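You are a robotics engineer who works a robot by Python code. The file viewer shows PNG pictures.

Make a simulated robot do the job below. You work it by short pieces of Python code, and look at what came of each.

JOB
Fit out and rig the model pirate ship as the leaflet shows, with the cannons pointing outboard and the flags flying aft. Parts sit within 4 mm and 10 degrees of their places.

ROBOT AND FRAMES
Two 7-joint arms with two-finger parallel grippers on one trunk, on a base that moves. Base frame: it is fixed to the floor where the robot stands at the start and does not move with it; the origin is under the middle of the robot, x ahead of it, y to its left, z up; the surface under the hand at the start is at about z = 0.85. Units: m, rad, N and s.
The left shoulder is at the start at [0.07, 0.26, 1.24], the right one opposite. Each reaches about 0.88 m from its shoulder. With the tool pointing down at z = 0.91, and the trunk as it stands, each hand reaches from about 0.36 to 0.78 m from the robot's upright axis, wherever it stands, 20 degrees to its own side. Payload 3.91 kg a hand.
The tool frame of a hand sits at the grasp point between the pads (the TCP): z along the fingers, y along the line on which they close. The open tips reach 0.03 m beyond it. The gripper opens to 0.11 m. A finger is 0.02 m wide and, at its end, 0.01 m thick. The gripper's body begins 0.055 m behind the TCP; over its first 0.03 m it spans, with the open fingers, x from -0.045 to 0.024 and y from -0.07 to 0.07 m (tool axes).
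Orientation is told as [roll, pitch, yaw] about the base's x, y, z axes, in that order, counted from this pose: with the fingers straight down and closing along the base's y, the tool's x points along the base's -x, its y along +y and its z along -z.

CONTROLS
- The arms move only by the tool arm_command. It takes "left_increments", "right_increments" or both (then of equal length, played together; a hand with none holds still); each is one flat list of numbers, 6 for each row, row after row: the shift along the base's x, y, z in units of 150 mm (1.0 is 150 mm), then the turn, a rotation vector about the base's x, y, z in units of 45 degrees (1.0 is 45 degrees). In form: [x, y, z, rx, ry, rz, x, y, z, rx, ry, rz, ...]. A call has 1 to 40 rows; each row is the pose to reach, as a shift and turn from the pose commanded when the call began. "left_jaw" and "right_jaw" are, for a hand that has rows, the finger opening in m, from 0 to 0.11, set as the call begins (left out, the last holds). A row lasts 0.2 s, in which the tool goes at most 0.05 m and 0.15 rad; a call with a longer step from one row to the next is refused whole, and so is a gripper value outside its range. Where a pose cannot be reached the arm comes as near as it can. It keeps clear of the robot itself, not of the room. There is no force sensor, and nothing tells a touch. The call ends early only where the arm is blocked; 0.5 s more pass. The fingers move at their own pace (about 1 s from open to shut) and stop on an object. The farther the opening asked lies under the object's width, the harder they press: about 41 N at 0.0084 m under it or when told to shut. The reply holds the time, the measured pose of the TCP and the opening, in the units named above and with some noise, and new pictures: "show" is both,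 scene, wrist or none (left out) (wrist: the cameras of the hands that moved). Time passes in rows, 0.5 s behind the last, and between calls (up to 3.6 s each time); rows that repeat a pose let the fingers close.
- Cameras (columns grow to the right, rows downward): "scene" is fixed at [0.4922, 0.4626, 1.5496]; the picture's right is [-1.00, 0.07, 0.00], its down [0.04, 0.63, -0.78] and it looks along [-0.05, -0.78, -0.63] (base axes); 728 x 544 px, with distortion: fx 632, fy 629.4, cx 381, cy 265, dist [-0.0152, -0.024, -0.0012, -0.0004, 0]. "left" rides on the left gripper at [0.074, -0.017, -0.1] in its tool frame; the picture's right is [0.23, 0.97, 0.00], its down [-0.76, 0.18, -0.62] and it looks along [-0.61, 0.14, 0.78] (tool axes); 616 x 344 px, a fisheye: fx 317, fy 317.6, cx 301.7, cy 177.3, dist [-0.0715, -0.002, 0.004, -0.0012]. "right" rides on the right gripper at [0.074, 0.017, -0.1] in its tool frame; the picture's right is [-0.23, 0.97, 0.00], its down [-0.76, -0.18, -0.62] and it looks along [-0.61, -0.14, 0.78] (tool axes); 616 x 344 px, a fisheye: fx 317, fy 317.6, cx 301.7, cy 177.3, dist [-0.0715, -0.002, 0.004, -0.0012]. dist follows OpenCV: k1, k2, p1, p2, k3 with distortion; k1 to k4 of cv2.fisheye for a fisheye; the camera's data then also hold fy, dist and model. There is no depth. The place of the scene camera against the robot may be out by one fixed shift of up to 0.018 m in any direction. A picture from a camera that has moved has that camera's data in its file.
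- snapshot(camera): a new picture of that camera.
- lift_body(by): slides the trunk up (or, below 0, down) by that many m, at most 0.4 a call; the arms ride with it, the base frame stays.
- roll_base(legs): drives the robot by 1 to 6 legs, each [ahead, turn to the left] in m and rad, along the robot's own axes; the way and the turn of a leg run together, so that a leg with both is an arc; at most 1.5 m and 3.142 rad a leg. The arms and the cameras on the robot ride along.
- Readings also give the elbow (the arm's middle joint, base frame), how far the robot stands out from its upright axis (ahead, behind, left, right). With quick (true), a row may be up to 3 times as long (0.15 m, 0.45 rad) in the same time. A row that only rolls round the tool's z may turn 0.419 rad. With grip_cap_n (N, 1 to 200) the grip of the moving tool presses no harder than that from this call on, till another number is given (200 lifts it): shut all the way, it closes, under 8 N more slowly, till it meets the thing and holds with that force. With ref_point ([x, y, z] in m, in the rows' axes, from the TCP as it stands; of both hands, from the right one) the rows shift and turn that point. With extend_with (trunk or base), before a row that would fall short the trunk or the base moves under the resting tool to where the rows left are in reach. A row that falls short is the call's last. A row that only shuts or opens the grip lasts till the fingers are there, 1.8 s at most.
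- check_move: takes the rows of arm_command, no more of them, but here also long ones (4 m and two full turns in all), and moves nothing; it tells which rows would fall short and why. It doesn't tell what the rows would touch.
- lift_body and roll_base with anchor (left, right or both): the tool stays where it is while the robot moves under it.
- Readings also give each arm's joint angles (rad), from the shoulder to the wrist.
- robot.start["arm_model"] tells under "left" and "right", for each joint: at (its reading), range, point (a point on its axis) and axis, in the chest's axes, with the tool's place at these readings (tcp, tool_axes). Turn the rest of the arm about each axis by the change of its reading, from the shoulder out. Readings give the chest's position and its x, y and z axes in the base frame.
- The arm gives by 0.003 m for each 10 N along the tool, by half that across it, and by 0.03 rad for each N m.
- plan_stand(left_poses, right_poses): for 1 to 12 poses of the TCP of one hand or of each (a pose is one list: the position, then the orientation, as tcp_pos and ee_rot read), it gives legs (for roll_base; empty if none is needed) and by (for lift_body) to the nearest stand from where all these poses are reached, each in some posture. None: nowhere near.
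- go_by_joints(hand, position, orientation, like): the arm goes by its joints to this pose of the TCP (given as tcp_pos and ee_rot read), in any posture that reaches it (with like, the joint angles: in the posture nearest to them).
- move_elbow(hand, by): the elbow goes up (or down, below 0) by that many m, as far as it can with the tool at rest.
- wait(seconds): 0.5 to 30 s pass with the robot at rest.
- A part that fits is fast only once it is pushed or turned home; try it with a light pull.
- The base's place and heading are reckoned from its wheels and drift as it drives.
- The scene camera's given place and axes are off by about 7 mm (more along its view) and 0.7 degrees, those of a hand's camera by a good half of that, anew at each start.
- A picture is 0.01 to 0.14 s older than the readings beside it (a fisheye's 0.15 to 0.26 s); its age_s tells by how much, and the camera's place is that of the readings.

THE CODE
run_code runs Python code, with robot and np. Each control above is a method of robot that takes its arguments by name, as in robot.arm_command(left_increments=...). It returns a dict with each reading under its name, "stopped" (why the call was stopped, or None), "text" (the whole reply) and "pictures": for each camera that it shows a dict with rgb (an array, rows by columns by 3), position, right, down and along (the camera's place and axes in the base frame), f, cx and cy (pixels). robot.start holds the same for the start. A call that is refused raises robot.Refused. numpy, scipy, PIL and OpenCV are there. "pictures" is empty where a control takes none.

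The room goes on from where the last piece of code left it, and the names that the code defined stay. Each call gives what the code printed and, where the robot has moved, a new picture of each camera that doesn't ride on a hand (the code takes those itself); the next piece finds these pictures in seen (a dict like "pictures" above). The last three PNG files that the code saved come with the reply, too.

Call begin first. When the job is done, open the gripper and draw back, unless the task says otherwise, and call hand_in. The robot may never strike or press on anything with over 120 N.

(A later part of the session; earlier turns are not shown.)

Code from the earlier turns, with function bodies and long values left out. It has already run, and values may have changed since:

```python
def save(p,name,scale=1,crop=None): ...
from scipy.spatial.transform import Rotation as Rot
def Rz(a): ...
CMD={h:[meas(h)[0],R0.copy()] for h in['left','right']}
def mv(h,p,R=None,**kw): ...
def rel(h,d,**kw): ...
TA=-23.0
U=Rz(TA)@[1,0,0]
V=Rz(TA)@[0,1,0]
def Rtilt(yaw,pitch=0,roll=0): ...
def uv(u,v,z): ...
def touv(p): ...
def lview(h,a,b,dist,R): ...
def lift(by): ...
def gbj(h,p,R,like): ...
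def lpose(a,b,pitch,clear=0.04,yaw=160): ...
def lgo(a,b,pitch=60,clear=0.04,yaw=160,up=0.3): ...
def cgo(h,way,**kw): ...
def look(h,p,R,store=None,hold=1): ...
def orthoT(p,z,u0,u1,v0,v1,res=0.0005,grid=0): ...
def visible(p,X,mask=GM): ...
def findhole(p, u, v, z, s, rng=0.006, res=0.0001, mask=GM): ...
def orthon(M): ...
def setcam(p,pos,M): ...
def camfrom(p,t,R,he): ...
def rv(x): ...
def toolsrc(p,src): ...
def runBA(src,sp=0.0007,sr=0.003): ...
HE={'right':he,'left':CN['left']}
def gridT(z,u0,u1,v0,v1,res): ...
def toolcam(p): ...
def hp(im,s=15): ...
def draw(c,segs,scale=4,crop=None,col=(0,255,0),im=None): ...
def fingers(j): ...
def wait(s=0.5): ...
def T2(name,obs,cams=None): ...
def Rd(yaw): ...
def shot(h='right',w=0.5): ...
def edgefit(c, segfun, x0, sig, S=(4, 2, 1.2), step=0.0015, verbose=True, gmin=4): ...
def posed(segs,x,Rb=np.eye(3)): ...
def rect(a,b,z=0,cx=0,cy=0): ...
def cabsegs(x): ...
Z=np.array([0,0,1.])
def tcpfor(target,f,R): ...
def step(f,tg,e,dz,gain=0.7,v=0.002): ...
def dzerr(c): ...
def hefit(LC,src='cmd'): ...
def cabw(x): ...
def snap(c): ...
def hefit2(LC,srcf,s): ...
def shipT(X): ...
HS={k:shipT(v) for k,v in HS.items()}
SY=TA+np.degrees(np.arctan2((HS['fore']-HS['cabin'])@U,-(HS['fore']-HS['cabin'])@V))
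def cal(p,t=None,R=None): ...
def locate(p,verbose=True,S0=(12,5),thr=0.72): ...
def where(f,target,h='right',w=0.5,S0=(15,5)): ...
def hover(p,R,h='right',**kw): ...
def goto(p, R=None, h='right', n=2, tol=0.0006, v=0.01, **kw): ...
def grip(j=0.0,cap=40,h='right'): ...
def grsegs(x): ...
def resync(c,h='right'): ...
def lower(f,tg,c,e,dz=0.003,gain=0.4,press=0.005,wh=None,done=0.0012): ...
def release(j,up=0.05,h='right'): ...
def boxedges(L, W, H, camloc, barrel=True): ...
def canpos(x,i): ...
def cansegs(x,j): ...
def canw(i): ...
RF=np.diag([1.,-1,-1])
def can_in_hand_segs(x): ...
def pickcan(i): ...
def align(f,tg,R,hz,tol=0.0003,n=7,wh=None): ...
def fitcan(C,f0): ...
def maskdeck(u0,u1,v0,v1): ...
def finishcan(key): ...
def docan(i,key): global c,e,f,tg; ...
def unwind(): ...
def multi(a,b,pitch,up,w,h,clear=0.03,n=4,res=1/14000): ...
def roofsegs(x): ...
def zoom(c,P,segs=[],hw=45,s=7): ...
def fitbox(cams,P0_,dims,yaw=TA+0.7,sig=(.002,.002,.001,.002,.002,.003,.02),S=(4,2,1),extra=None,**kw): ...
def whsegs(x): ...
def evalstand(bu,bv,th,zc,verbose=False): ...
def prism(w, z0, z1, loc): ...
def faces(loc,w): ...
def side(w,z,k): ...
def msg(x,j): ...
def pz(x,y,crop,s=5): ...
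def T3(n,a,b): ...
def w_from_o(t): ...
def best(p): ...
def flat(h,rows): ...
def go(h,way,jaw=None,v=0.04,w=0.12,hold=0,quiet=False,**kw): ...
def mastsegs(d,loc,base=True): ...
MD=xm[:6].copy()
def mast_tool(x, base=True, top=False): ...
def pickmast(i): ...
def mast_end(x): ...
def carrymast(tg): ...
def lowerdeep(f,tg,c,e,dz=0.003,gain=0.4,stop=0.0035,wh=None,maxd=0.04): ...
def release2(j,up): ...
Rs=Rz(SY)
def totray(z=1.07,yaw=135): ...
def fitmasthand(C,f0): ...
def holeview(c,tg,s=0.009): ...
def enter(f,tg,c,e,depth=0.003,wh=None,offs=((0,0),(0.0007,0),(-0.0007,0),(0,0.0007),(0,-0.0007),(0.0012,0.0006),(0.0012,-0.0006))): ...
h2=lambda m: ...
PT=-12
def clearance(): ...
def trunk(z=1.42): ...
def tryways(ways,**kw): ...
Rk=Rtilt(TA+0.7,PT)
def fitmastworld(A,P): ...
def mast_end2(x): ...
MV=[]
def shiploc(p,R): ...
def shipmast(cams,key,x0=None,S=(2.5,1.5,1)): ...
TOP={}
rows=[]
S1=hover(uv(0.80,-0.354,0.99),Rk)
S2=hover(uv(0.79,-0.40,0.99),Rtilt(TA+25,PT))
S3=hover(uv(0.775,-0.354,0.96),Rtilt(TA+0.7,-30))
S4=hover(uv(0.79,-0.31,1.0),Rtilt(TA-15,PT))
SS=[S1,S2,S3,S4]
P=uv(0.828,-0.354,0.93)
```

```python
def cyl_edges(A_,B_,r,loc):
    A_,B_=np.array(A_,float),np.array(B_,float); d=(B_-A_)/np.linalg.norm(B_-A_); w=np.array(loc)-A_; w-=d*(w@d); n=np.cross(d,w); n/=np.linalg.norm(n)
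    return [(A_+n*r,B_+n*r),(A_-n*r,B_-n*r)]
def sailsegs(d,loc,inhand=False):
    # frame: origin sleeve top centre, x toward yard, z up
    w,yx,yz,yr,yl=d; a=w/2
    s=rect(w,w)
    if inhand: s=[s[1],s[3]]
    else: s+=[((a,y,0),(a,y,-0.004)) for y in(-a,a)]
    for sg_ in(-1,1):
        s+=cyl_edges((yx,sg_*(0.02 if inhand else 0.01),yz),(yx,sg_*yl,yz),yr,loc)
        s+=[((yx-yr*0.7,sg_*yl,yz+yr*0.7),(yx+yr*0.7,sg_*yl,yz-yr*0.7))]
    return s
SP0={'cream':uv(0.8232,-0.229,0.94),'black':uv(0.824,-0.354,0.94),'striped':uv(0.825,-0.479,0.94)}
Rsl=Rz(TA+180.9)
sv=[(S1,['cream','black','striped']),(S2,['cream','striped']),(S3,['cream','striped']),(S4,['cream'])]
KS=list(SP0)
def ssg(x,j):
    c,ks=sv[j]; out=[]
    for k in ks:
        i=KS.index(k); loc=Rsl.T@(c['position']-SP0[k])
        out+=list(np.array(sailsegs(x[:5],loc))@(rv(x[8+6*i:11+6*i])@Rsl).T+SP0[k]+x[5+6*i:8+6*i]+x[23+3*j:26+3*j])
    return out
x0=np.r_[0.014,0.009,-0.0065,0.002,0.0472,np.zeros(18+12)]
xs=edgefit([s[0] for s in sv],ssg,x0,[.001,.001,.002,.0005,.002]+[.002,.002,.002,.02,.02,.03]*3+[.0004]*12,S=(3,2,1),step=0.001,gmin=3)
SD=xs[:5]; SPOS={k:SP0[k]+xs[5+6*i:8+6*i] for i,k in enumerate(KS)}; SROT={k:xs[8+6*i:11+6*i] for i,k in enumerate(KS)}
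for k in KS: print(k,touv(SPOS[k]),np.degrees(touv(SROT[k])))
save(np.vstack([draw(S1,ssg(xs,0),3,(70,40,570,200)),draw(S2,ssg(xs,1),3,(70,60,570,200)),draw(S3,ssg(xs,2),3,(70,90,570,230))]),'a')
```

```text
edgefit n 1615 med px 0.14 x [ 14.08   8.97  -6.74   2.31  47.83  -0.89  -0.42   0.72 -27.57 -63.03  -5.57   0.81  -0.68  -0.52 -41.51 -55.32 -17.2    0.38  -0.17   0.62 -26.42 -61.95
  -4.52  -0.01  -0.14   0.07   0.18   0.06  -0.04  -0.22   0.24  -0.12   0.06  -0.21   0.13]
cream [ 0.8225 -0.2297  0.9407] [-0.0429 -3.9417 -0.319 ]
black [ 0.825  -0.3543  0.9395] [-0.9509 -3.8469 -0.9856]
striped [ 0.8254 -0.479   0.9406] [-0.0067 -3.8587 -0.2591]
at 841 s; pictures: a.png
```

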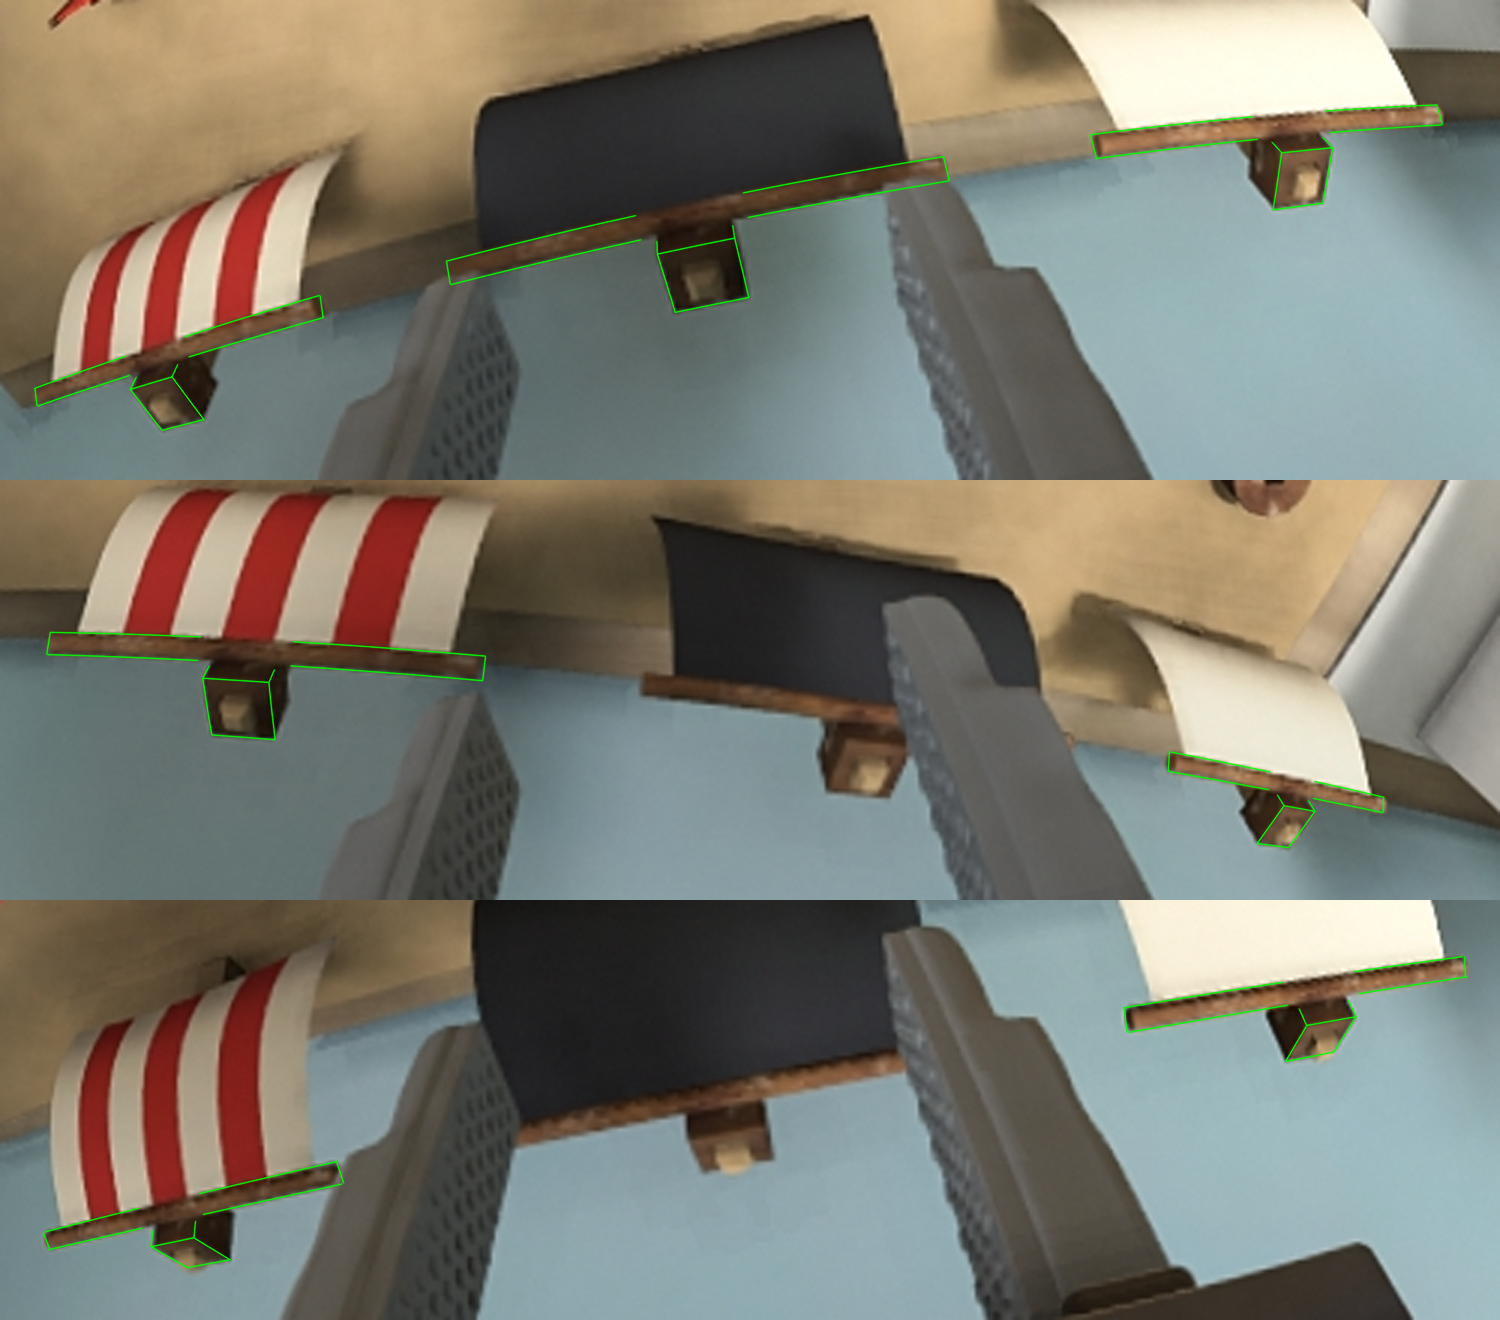

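```python
def picksail(k,lift=0.075):
    P=SPOS[k].copy(); Rp=rv(SROT[k])@Rsl
    yaw=TA+0.9+np.degrees(SROT[k][2]); R=Rtilt(yaw,PT)
    def tcp(P): return P+Rp@[-0.0052,0,-0.0067]-R@[0,0,0.0215]
    cgo('right',[(tcp(P)+Z*0.05-U*0.02,R)],jaw=0.034,quiet=True,v=0.025)
    A=goto(tcp(P)+Z*0.024,R,n=1); resync(A)
    loc=Rp.T@(A['position']-P)
    sg=lambda x: np.array(sailsegs(SD,loc,True))@Rp.T+P+x
    d=edgefit(A,sg,[0,0,0],[.001,.001,.0005],S=(2.5,1.2),step=0.001,gmin=3); print('offset',touv(d)*1000)
    P=P+d*0.7
    A=goto(tcp(P),R,v=0.008); clearance()
    B=grip(cap=35)
    rel('right',Z*0.026,v=0.004,quiet=True); rel('right',Z*(lift-0.026)-U*0.01,v=0.02,hold=2,quiet=True)
    C=shot(); resync(C)
    t,Rr=B['tool']; f0=Rr.T@(P-t); Rin=Rr.T@Rp; print('expected',f0*1000)
    return B,C,f0,Rin
def fitsail(C,f0,Rin):
    loc=Rin.T@(HE['right'][0]-f0)
    sg=lambda x: posed(sailsegs(SD,loc,True),np.r_[f0+x[:3],x[3:6]],Rin)
    x=edgefit(toolcam(C),sg,np.zeros(6),[.001,.001,.0007,.01,.01,.02],S=(3,1.5,1),step=0.001,gmin=3)
    R2=rv(x[3:6])@Rin
    return f0+x[:3]+R2@[0,0,-0.014],R2,sg(x)
B,C,f0,Rin=picksail('black')
f,R2,sg=fitsail(C,f0,Rin); print(f,np.degrees(Rot.from_matrix(R2@RF).as_rotvec()))
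save(np.vstack([draw(toolcam(k),sg,4,(150,20,450,190)) for k in(B,C)]),'a')
save(snap('scene'),'b',5,(240,30,420,220))
```

```text
goto err [0.1 0.3 0.8] jaw 0.0339
edgefit n 110 med px 0.33 x [ 0.27 -0.35 -0.23]
offset [ 0.3871 -0.2159 -0.2307]
goto err [ 0.4  0.4 -0.6] jaw 0.0339
u of elbow,j5,j6 [0.642 0.774 0.787] z [1.38  1.216 1.139] body max u 0.859 q [1.349, 1.433, -2.168, 1.384, -0.634, -0.065, 2.519]
grip 0.0133
expected [ 4.5815 -0.2534 13.8567]
edgefit n 115 med px 0.21 x [-0.3   0.67  1.44 -5.69 31.38  6.94]
[0.0067 0.0003 0.0291] [ 0.7083 10.085   0.3119]
at 853 s; pictures: scene, a.png, b.png
```

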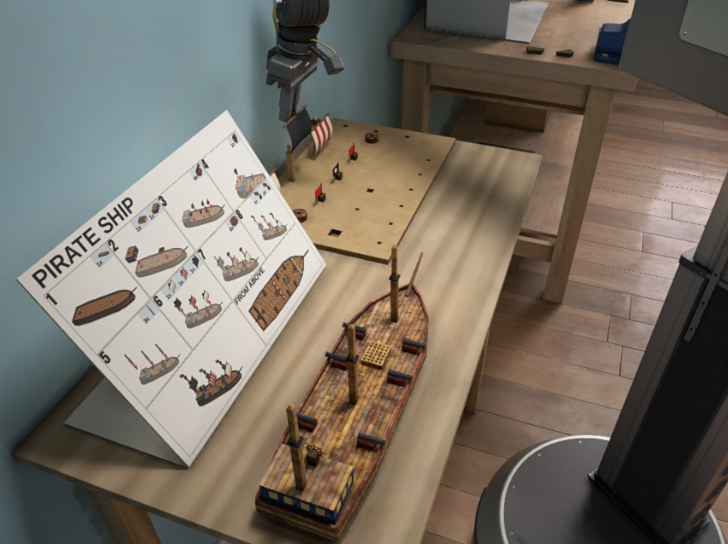

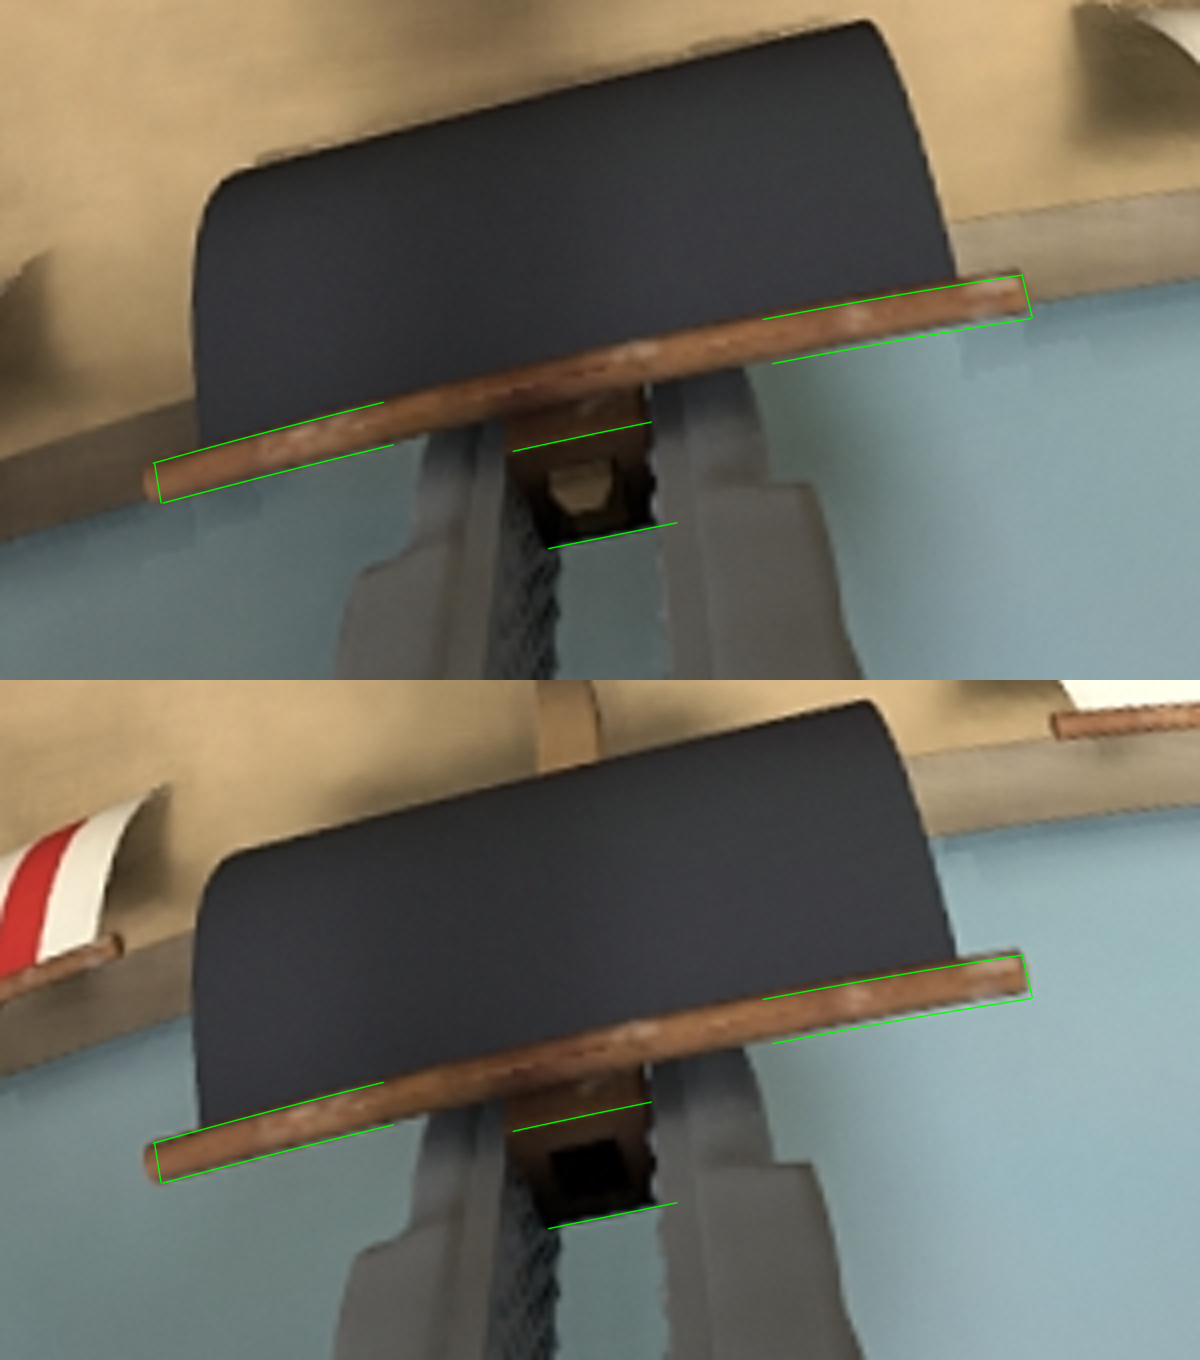

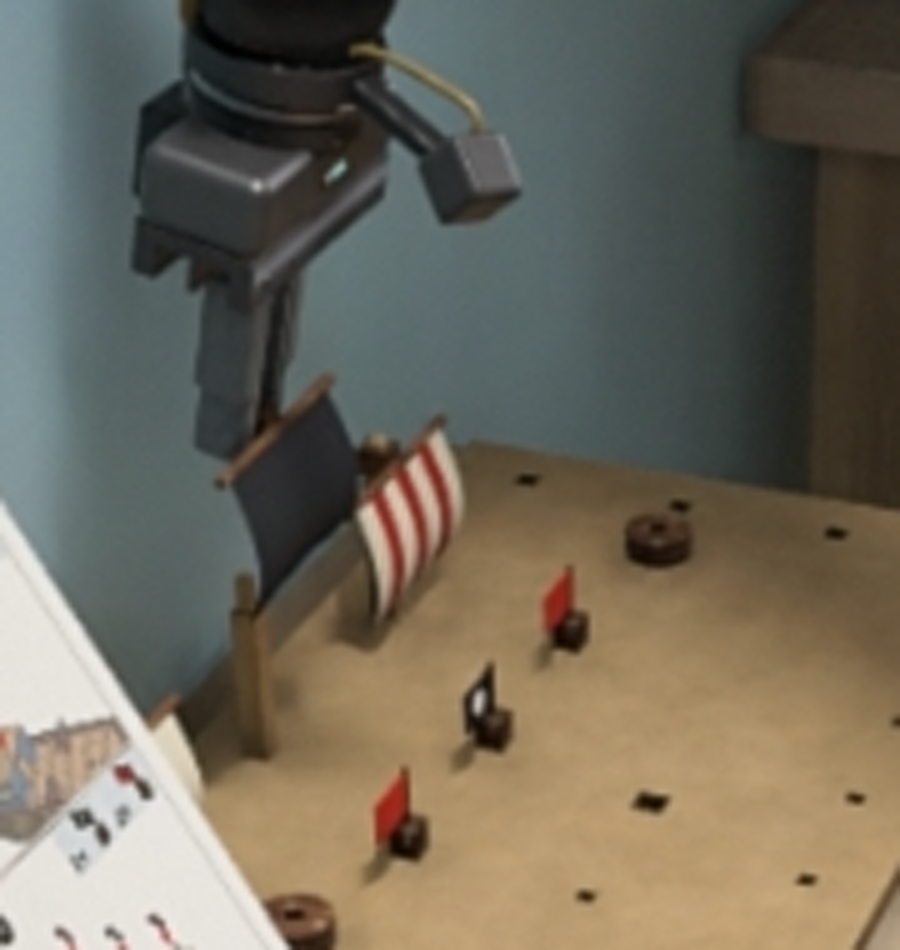

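```python
def fitsail(C,f0,Rin):
    loc=Rin.T@(HE['right'][0]-f0)
    def sg(x):
        w,yx,yz,yr,yl=SD
        s=rect(x[6],x[6])+[side(w*0.7,0,0),side(w*0.7,0,2)]; s=np.array(s); s[4,:,0]=w/2; s[5,:,0]=-w/2; s=list(s)
        for g in(-1,1): s+=cyl_edges((yx,g*0.028,yz),(yx,g*0.045,yz),x[7],loc)
        return posed(s,np.r_[f0+x[:3],x[3:6]],Rin)
    x=edgefit(toolcam(C),sg,[0,0,0,0,0,0,0.0072,0.0022],[.001,.001,.0003,.01,.01,.02,.0005,.0003],S=(2,1.2,1),step=0.0005,gmin=3)
    R2=rv(x[3:6])@Rin
    return f0+x[:3]+R2@[0,0,-0.014],R2,sg(x)
f,R2,sg=fitsail(C,f0,Rin); tilt=np.degrees(Rot.from_matrix(R2@RF).as_rotvec()); print(f,tilt)
save(zoom(toolcam(C),f0,sg,60,7),'a')
def where2(f,target,w=0.5):
    p=shot('right',w); c=locate(p,verbose=False) if USELOC else None
    if c is not None: print('(loc-read',np.round(touv(c['tool'][0]-p['tool'][0])*1000,1),end=') ')
    c=c or p
    t,R=c['tool']; e=t+R@np.array(f)-target
    print('vs cmd',np.round(touv(t-p['cmd'][0])*1000,1),'feat-target',np.round(touv(e)*1000,2)); return c,e
USELOC=False
R=Rtilt(SY+90,-(tilt[1]+8.2)/2); tg=TOP['miz']
def carrysail(tg,R):
    u,v,z=touv(tg); H=tcpfor(tg+Z*0.035,f,R); zz=max(H[2],1.135) if v>0.05 else H[2]
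    Rk_=CMD['right'][1]; v0=min(touv(CMD['right'][0])[1],-0.27)
    cgo('right',[(uv(0.74,v0,1.04),Rk_)],quiet=True,v=0.025)
    tryways([[(uv(0.66,(v0-0.3)/2,z_),Rtilt(25,-10)),(uv(0.6,-0.26,z_),R),(uv(0.55,-0.16,zz),R),(uv(0.50,-0.08,zz),R),(uv(u,touv(H)[1],zz),R),(H,R)] for z_ in(1.05,1.03,1.08)],v=0.03,hold=2)
    resync(shot())
carrysail(tg,R)
c,e=where2(f,tg); locate(c); 
save(c,'b',2); save(snap('scene'),'c',5,(200,300,400,544))
```

```text
edgefit n 218 med px 0.12 x [ 0.32  0.02  0.26  7.06 48.69  7.81  7.29  2.07]
[ 0.0076 -0.0006  0.0279] [ 1.4337 11.0777  0.4054]
q [1.717, 0.017, -2.154, 1.086, -0.946, 0.311, 2.117]
vs cmd [ 0.2 -0.2  0. ] feat-target [-0.89  0.75 34.88]
locate: few 0
at 865 s; pictures: scene, a.png, b.png, c.png
```

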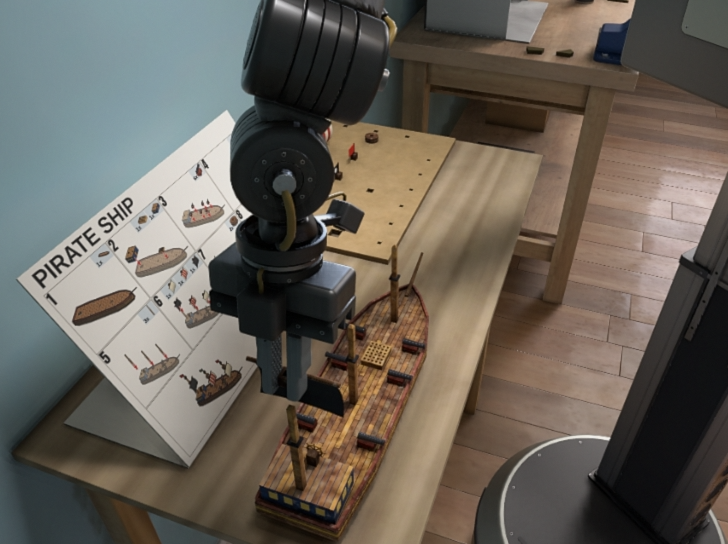

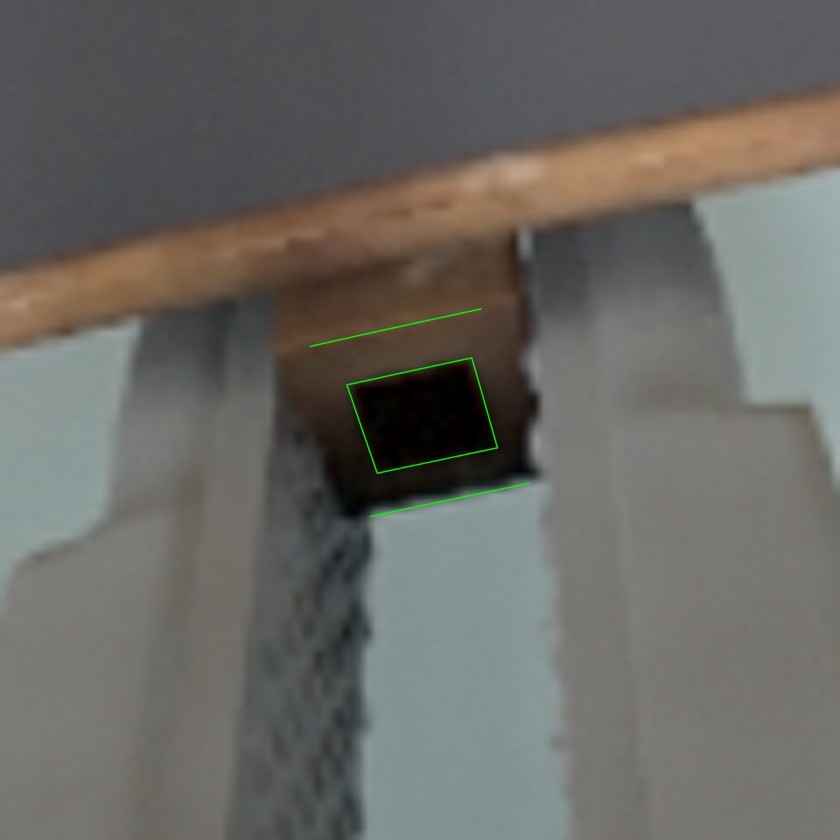

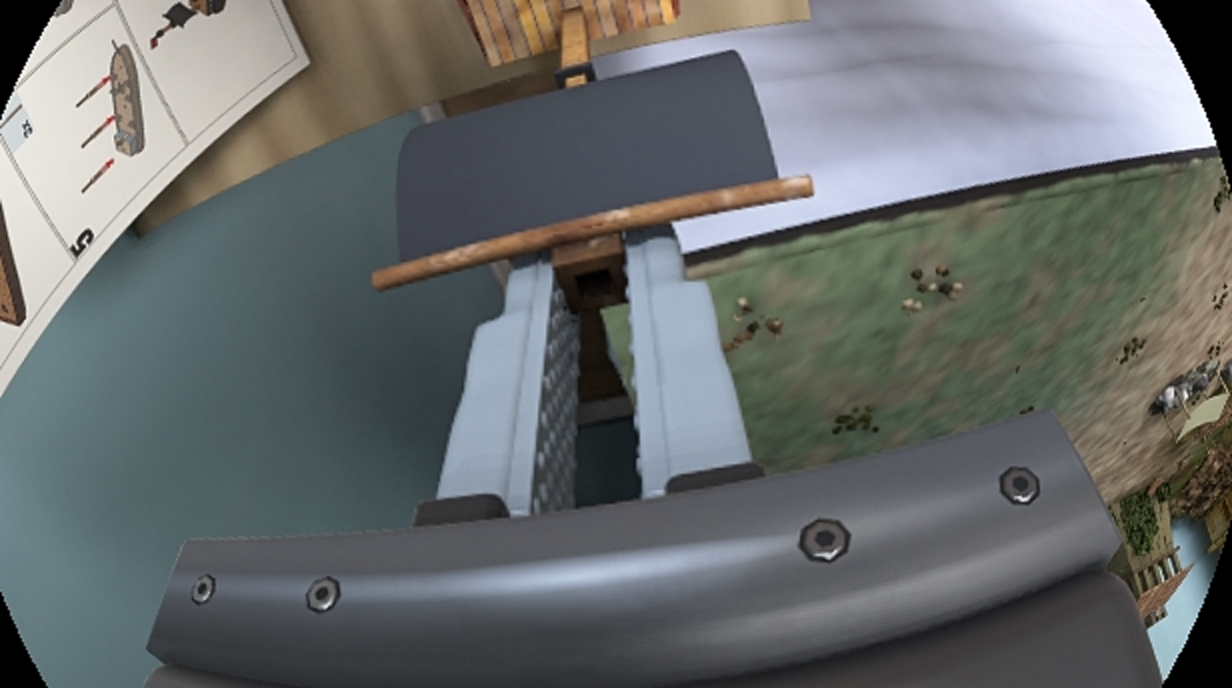

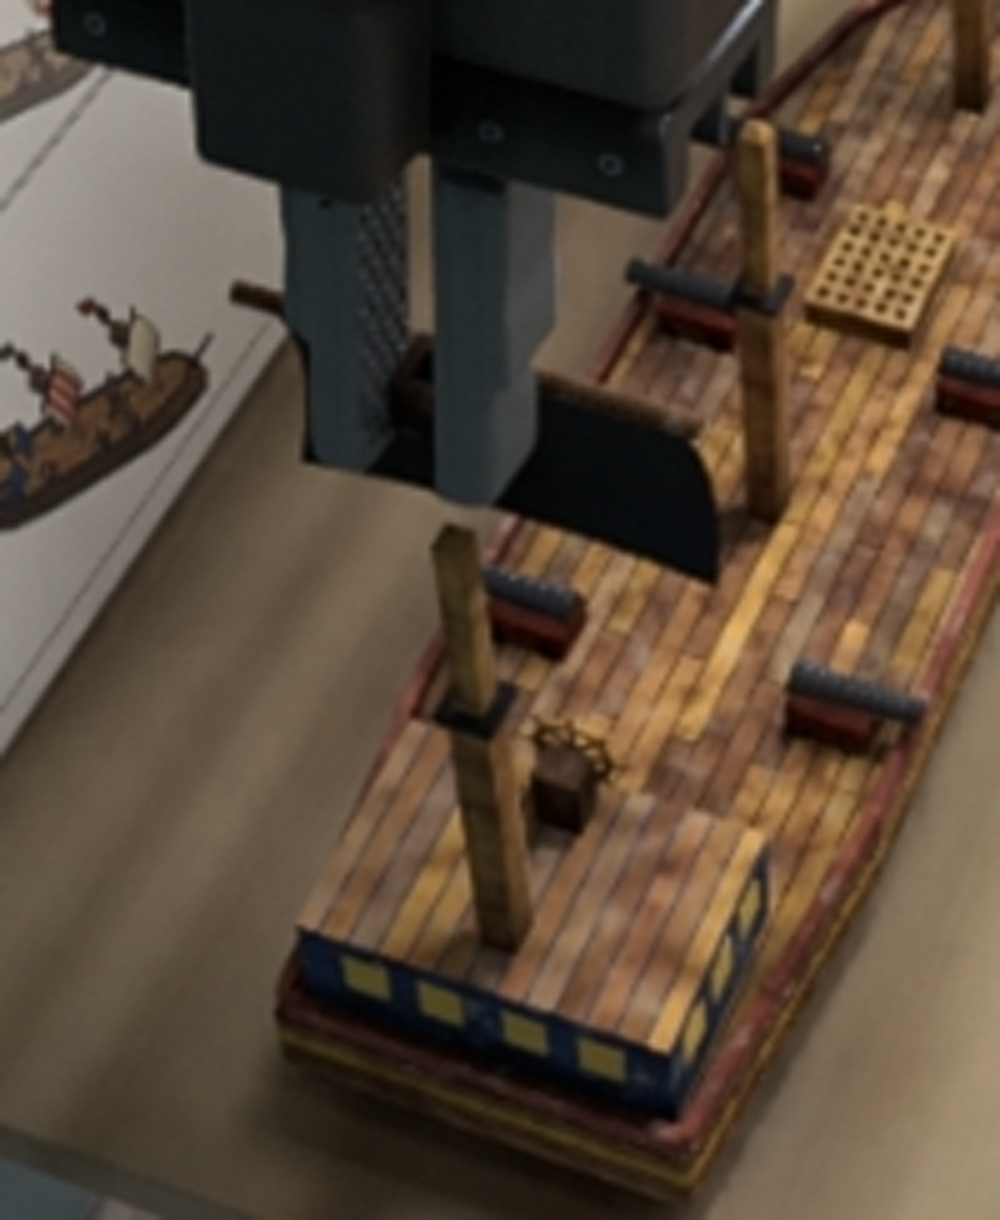

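```python
f=np.array([0.0071,-0.0002,0.0279])
def collaroff(c,key,lower_only=True):
    P=HS[key]; d=MD.copy(); d[3]-=0.009; d[4]-=0.009; loc=Rs.T@(c['position']-P); lean=(TOP[key]-P)[:2]/d[4]
    def sg(x):
        s=prism(d[0],0.02,d[3]-0.02,loc)+[side(d[1],d[3]-d[5],k) for k in faces(loc,0.008)]
        F=faces(loc,0.008); s+=[side(d[1],d[3],k) for k in range(4) if k not in F and (k+2)%4 not in F]
        X=np.array(s)@Rs.T; X[...,:2]+=X[...,2:]*lean
        return X+P+U*x[0]+V*x[1]
    x=edgefit(c,sg,[0,0],[.002,.002],S=(3,1.5,1),step=0.0006,gmin=3); return U*x[0]+V*x[1],sg(x)
d,sg=collaroff(c,'miz'); save(zoom(c,HS['miz']+Z*0.07,sg,35,9),'a')
tg=TOP['miz']+np.clip(d,-0.0015,0.0015)*0.7
mv('right',tcpfor(tg+Z*0.012,f,CMD['right'][1]),v=0.01,hold=2,quiet=True)
c,e=align(f,tg,R,0.003,tol=0.0005,n=4,wh=where2)
save(snap('scene'),'c',6,(230,330,370,500))
```

```text
edgefit n 149 med px 0.14 x [ 0.08 -0.31]
vs cmd [ 0.6 -0.5  0.2] feat-target [ 0.6  -0.49 12.19]
vs cmd [-0.9  0.5  0.3] feat-target [-0.87  0.46  4.2 ]
vs cmd [ 1.2 -0.9  0.4] feat-target [ 0.93 -0.75  3.74]
vs cmd [-1.  -0.1 -1.2] feat-target [-0.77 -0.33  2.02]
at 870 s; pictures: scene, a.png, c.png
```

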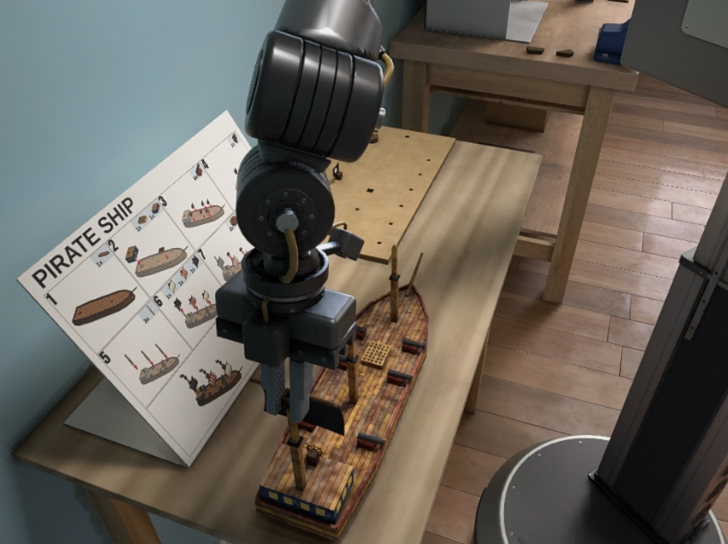

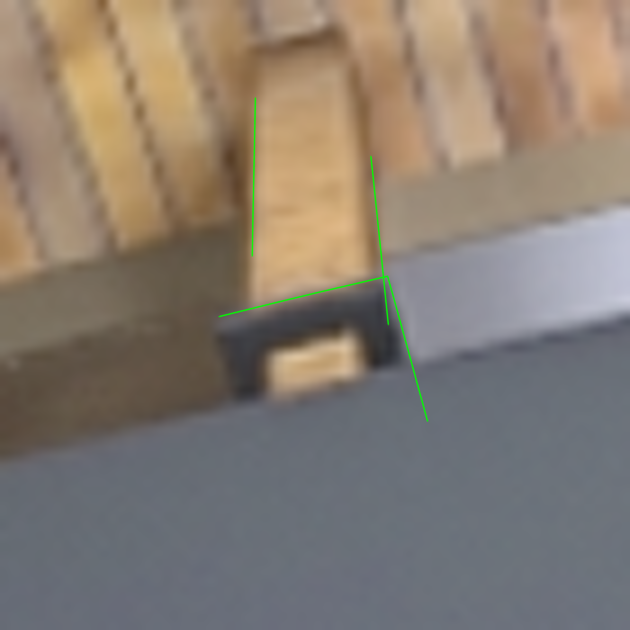

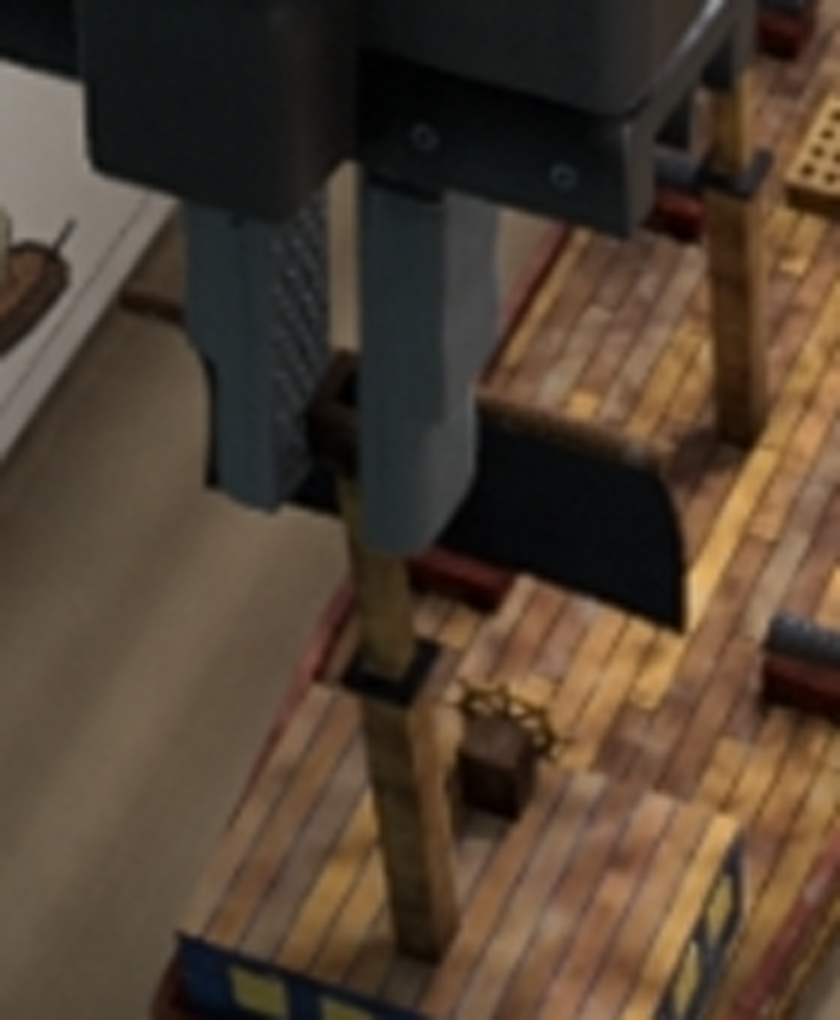

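```python
import inspect
c=shot()
print(c.keys())
print(f,tg,e)
save(c['rgb'],'w.png',2)
```

```text
dict_keys(['position', 'right', 'down', 'along', 'f', 'cx', 'cy', 'fy', 'dist', 'model', 'age_s', 'rgb', 'tcp', 'cmd', 'hand', 'q', 'jaw', 'pic0', 'ch', 'tool'])
[ 0.0071 -0.0002  0.0279] [0.5644 0.0736 1.0547] [-0.0008 -0.      0.002 ]
at 871 s; pictures: scene, w.png.png
```

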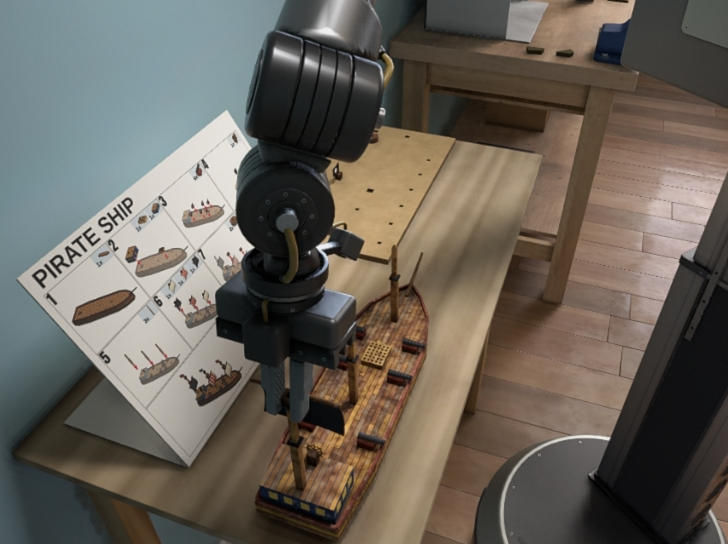

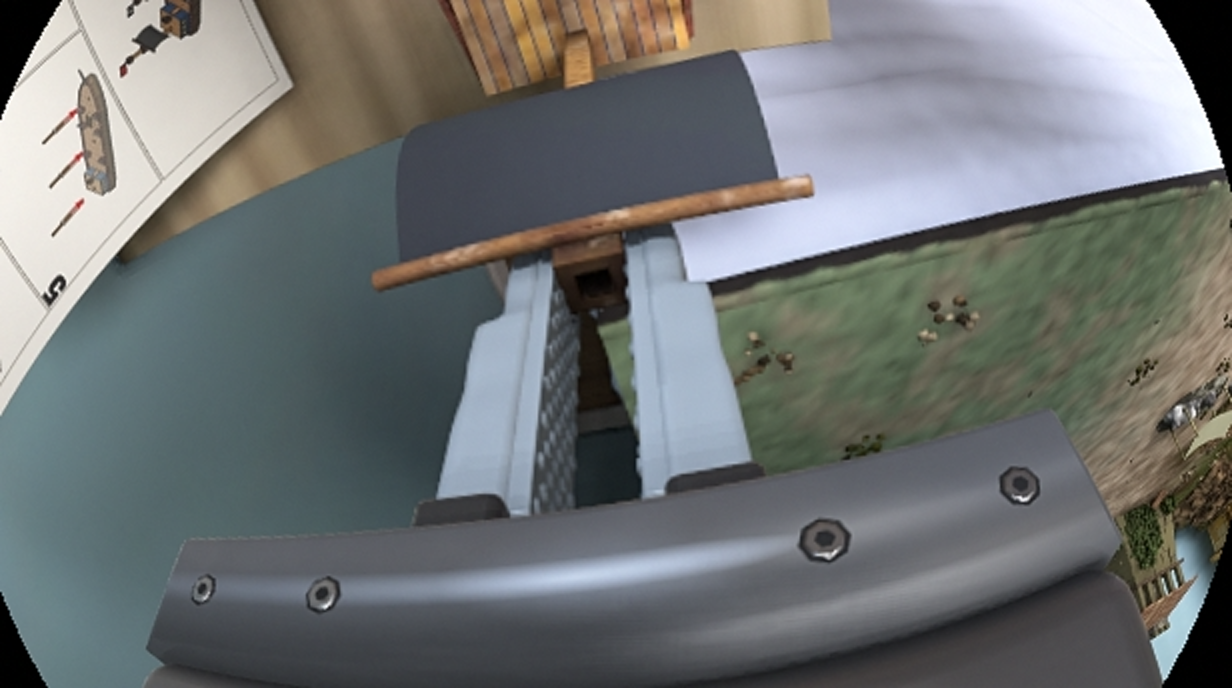

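```python
c,e=where2(f,tg)
t2,c,e=enter(f,tg,c,e,depth=0.005,wh=where2)
save(c['rgb'],'w',2)
```

```text
vs cmd [0. 0. 0.] feat-target [-0.74 -0.32  2.07]
vs cmd [0.3 1.1 1.2] feat-target [-0.12  0.95  1.43]
vs cmd [ 0.8  0.9 -0.5] feat-target [ 0.5   0.25 -2.11]
vs cmd [0.9 0.7 0.3] feat-target [ 0.33 -0.05 -3.08]
vs cmd [ 0.9  0.9 -0.5] feat-target [ 0.16  0.17 -5.66]
entered with offset (0, 0)
at 875 s; pictures: scene, w.png
```

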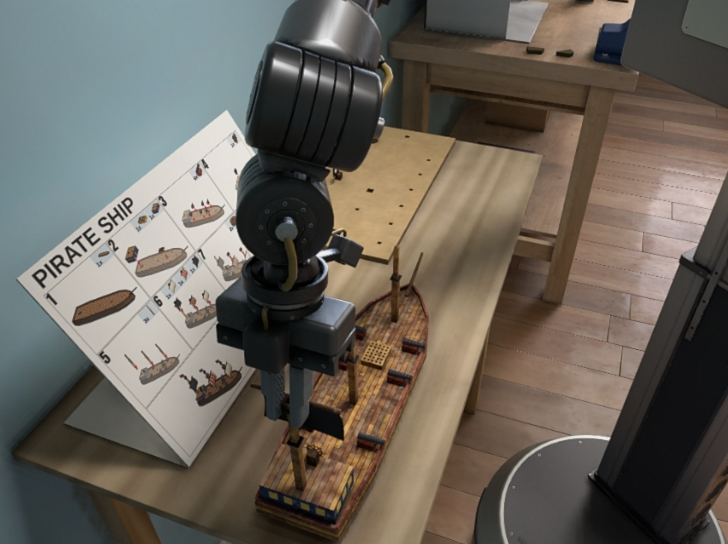

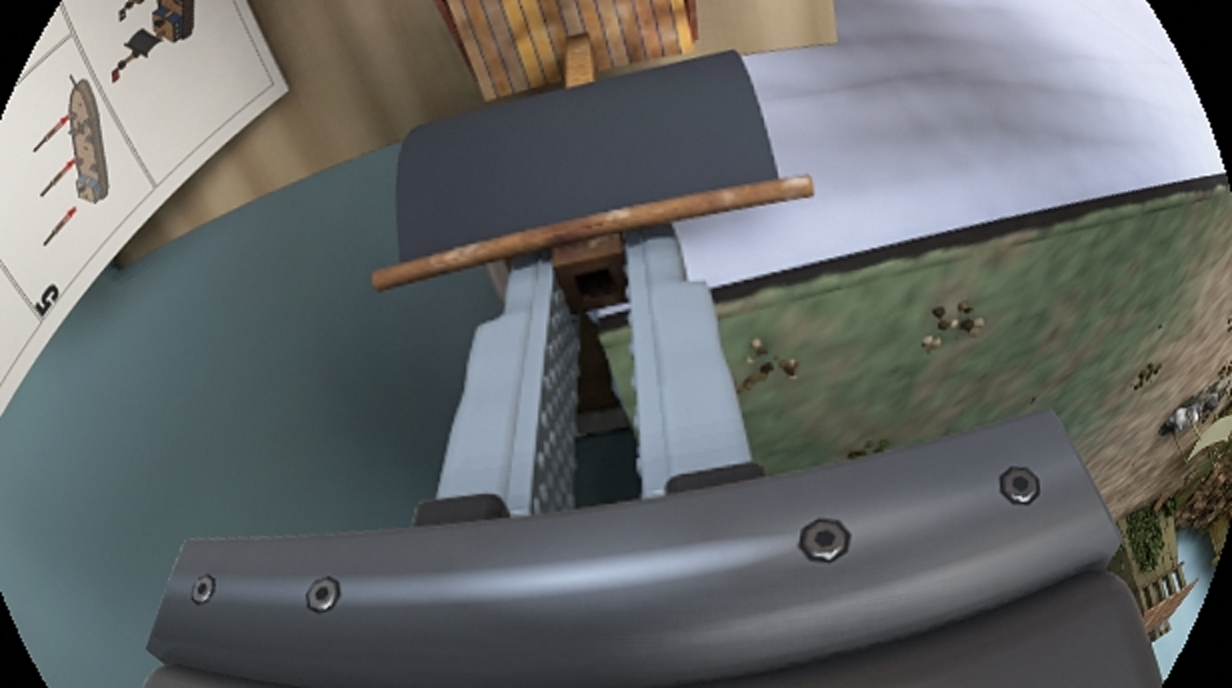

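```python
for k in range(4):
    rel('right',-0.3*np.array([e[0],e[1],0])-Z*0.004,v=0.002,hold=1,quiet=True)
    c,e=where2(f,t2)
    if dzerr(c)>0.0025: break
save(c['rgb'],'w',2)
```

```text
vs cmd [0.4 0.7 0.8] feat-target [-0.36 -0.05 -8.35]
vs cmd [ 0.2  1.3 -0. ] feat-target [ -0.54   0.57 -13.21]
vs cmd [0.5 0.8 0.7] feat-target [ -0.03  -0.22 -16.44]
vs cmd [1.2 0.5 1.8] feat-target [  0.65  -0.39 -19.41]
at 881 s; pictures: scene, w.png
```

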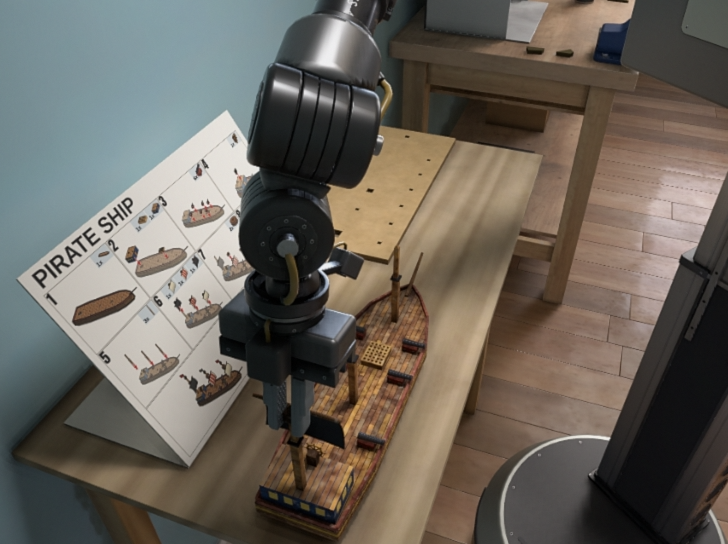

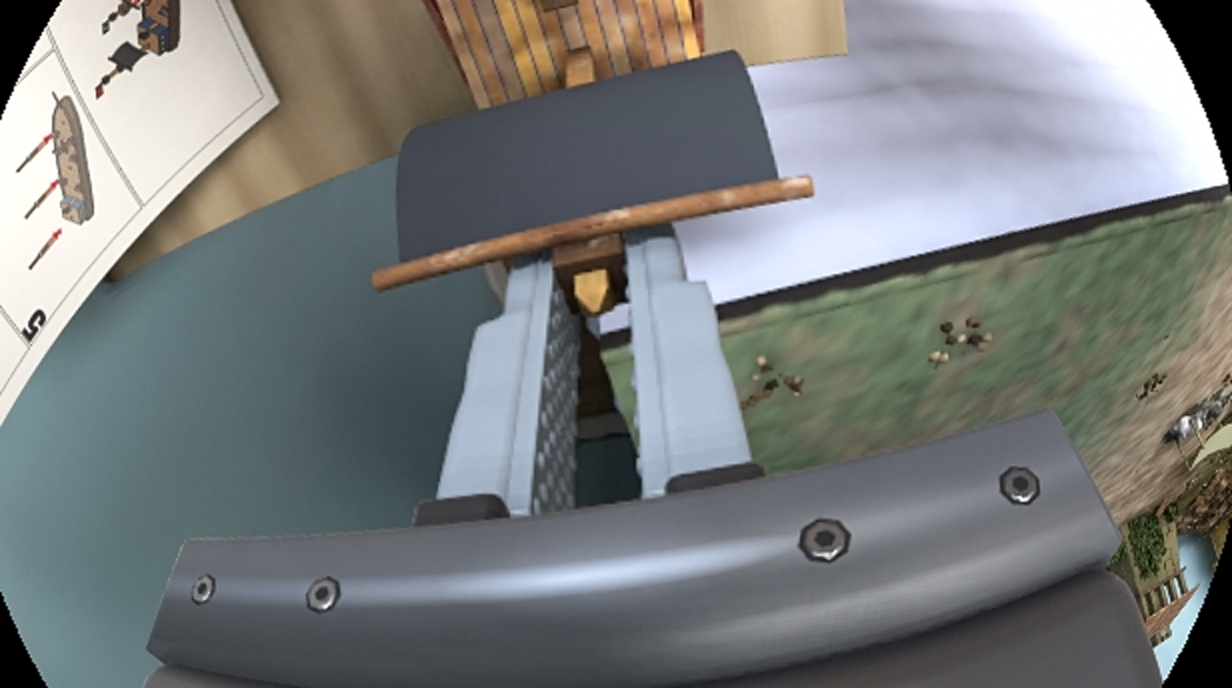

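```python
c,e=lowerdeep(f,t2,c,e,dz=0.004,gain=0.3,wh=where2,maxd=0.056)
save(c['rgb'],'w',2)
```

```text
vs cmd [-0.1  0.4  1.4] feat-target [ -0.81  -0.36 -23.81]
vs cmd [1.3 0.3 0.6] feat-target [  0.64  -0.49 -26.56]
vs cmd [0.3 0.4 0.6] feat-target [ -0.55  -0.22 -30.57]
vs cmd [1.8 0.8 0. ] feat-target [  1.11   0.2  -35.14]
vs cmd [0.5 1.3 0.8] feat-target [ -0.58   0.69 -38.37]
vs cmd [0.7 0.8 0.6] feat-target [ -0.16   0.01 -42.62]
vs cmd [1.  0.3 0.3] feat-target [  0.14  -0.5  -46.88]
vs cmd [1.5 0.7 0.8] feat-target [  0.62   0.03 -50.35]
vs cmd [0.3 0.1 1.1] feat-target [ -0.76  -0.52 -54.12]
vs cmd [1.4 0.7 4.7] feat-target [  0.68   0.36 -54.53]
vs cmd [0.9 0.8 6.8] feat-target [  0.23   0.52 -54.41]
vs cmd [0.9 0.3 0.6] feat-target [  0.09  -0.23 -54.59]
STOPPED AT -54.59
at 897 s; pictures: scene, w.png
```

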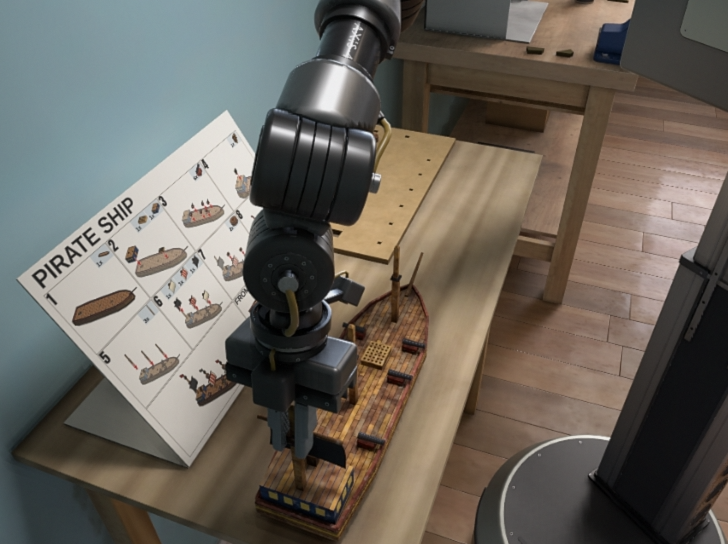

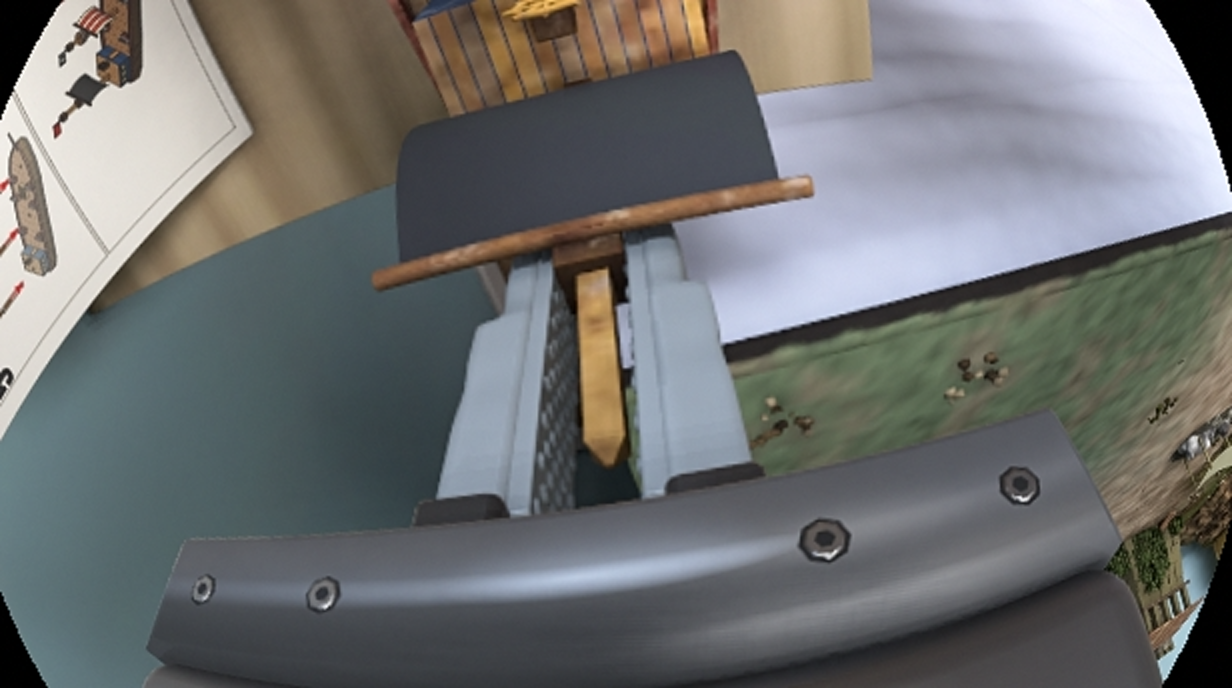

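```python
release2(0.034,0.095)
c=shot(); resync(c)
print(touv(c['tool'][0]))
save(c['rgb'],'w',2)
s=snap('scene'); save(s['rgb'],'s',4,(240,360,400,520))
```

```text
[0.4912 0.2918 1.1246]
at 901 s; pictures: scene, w.png, s.png
```

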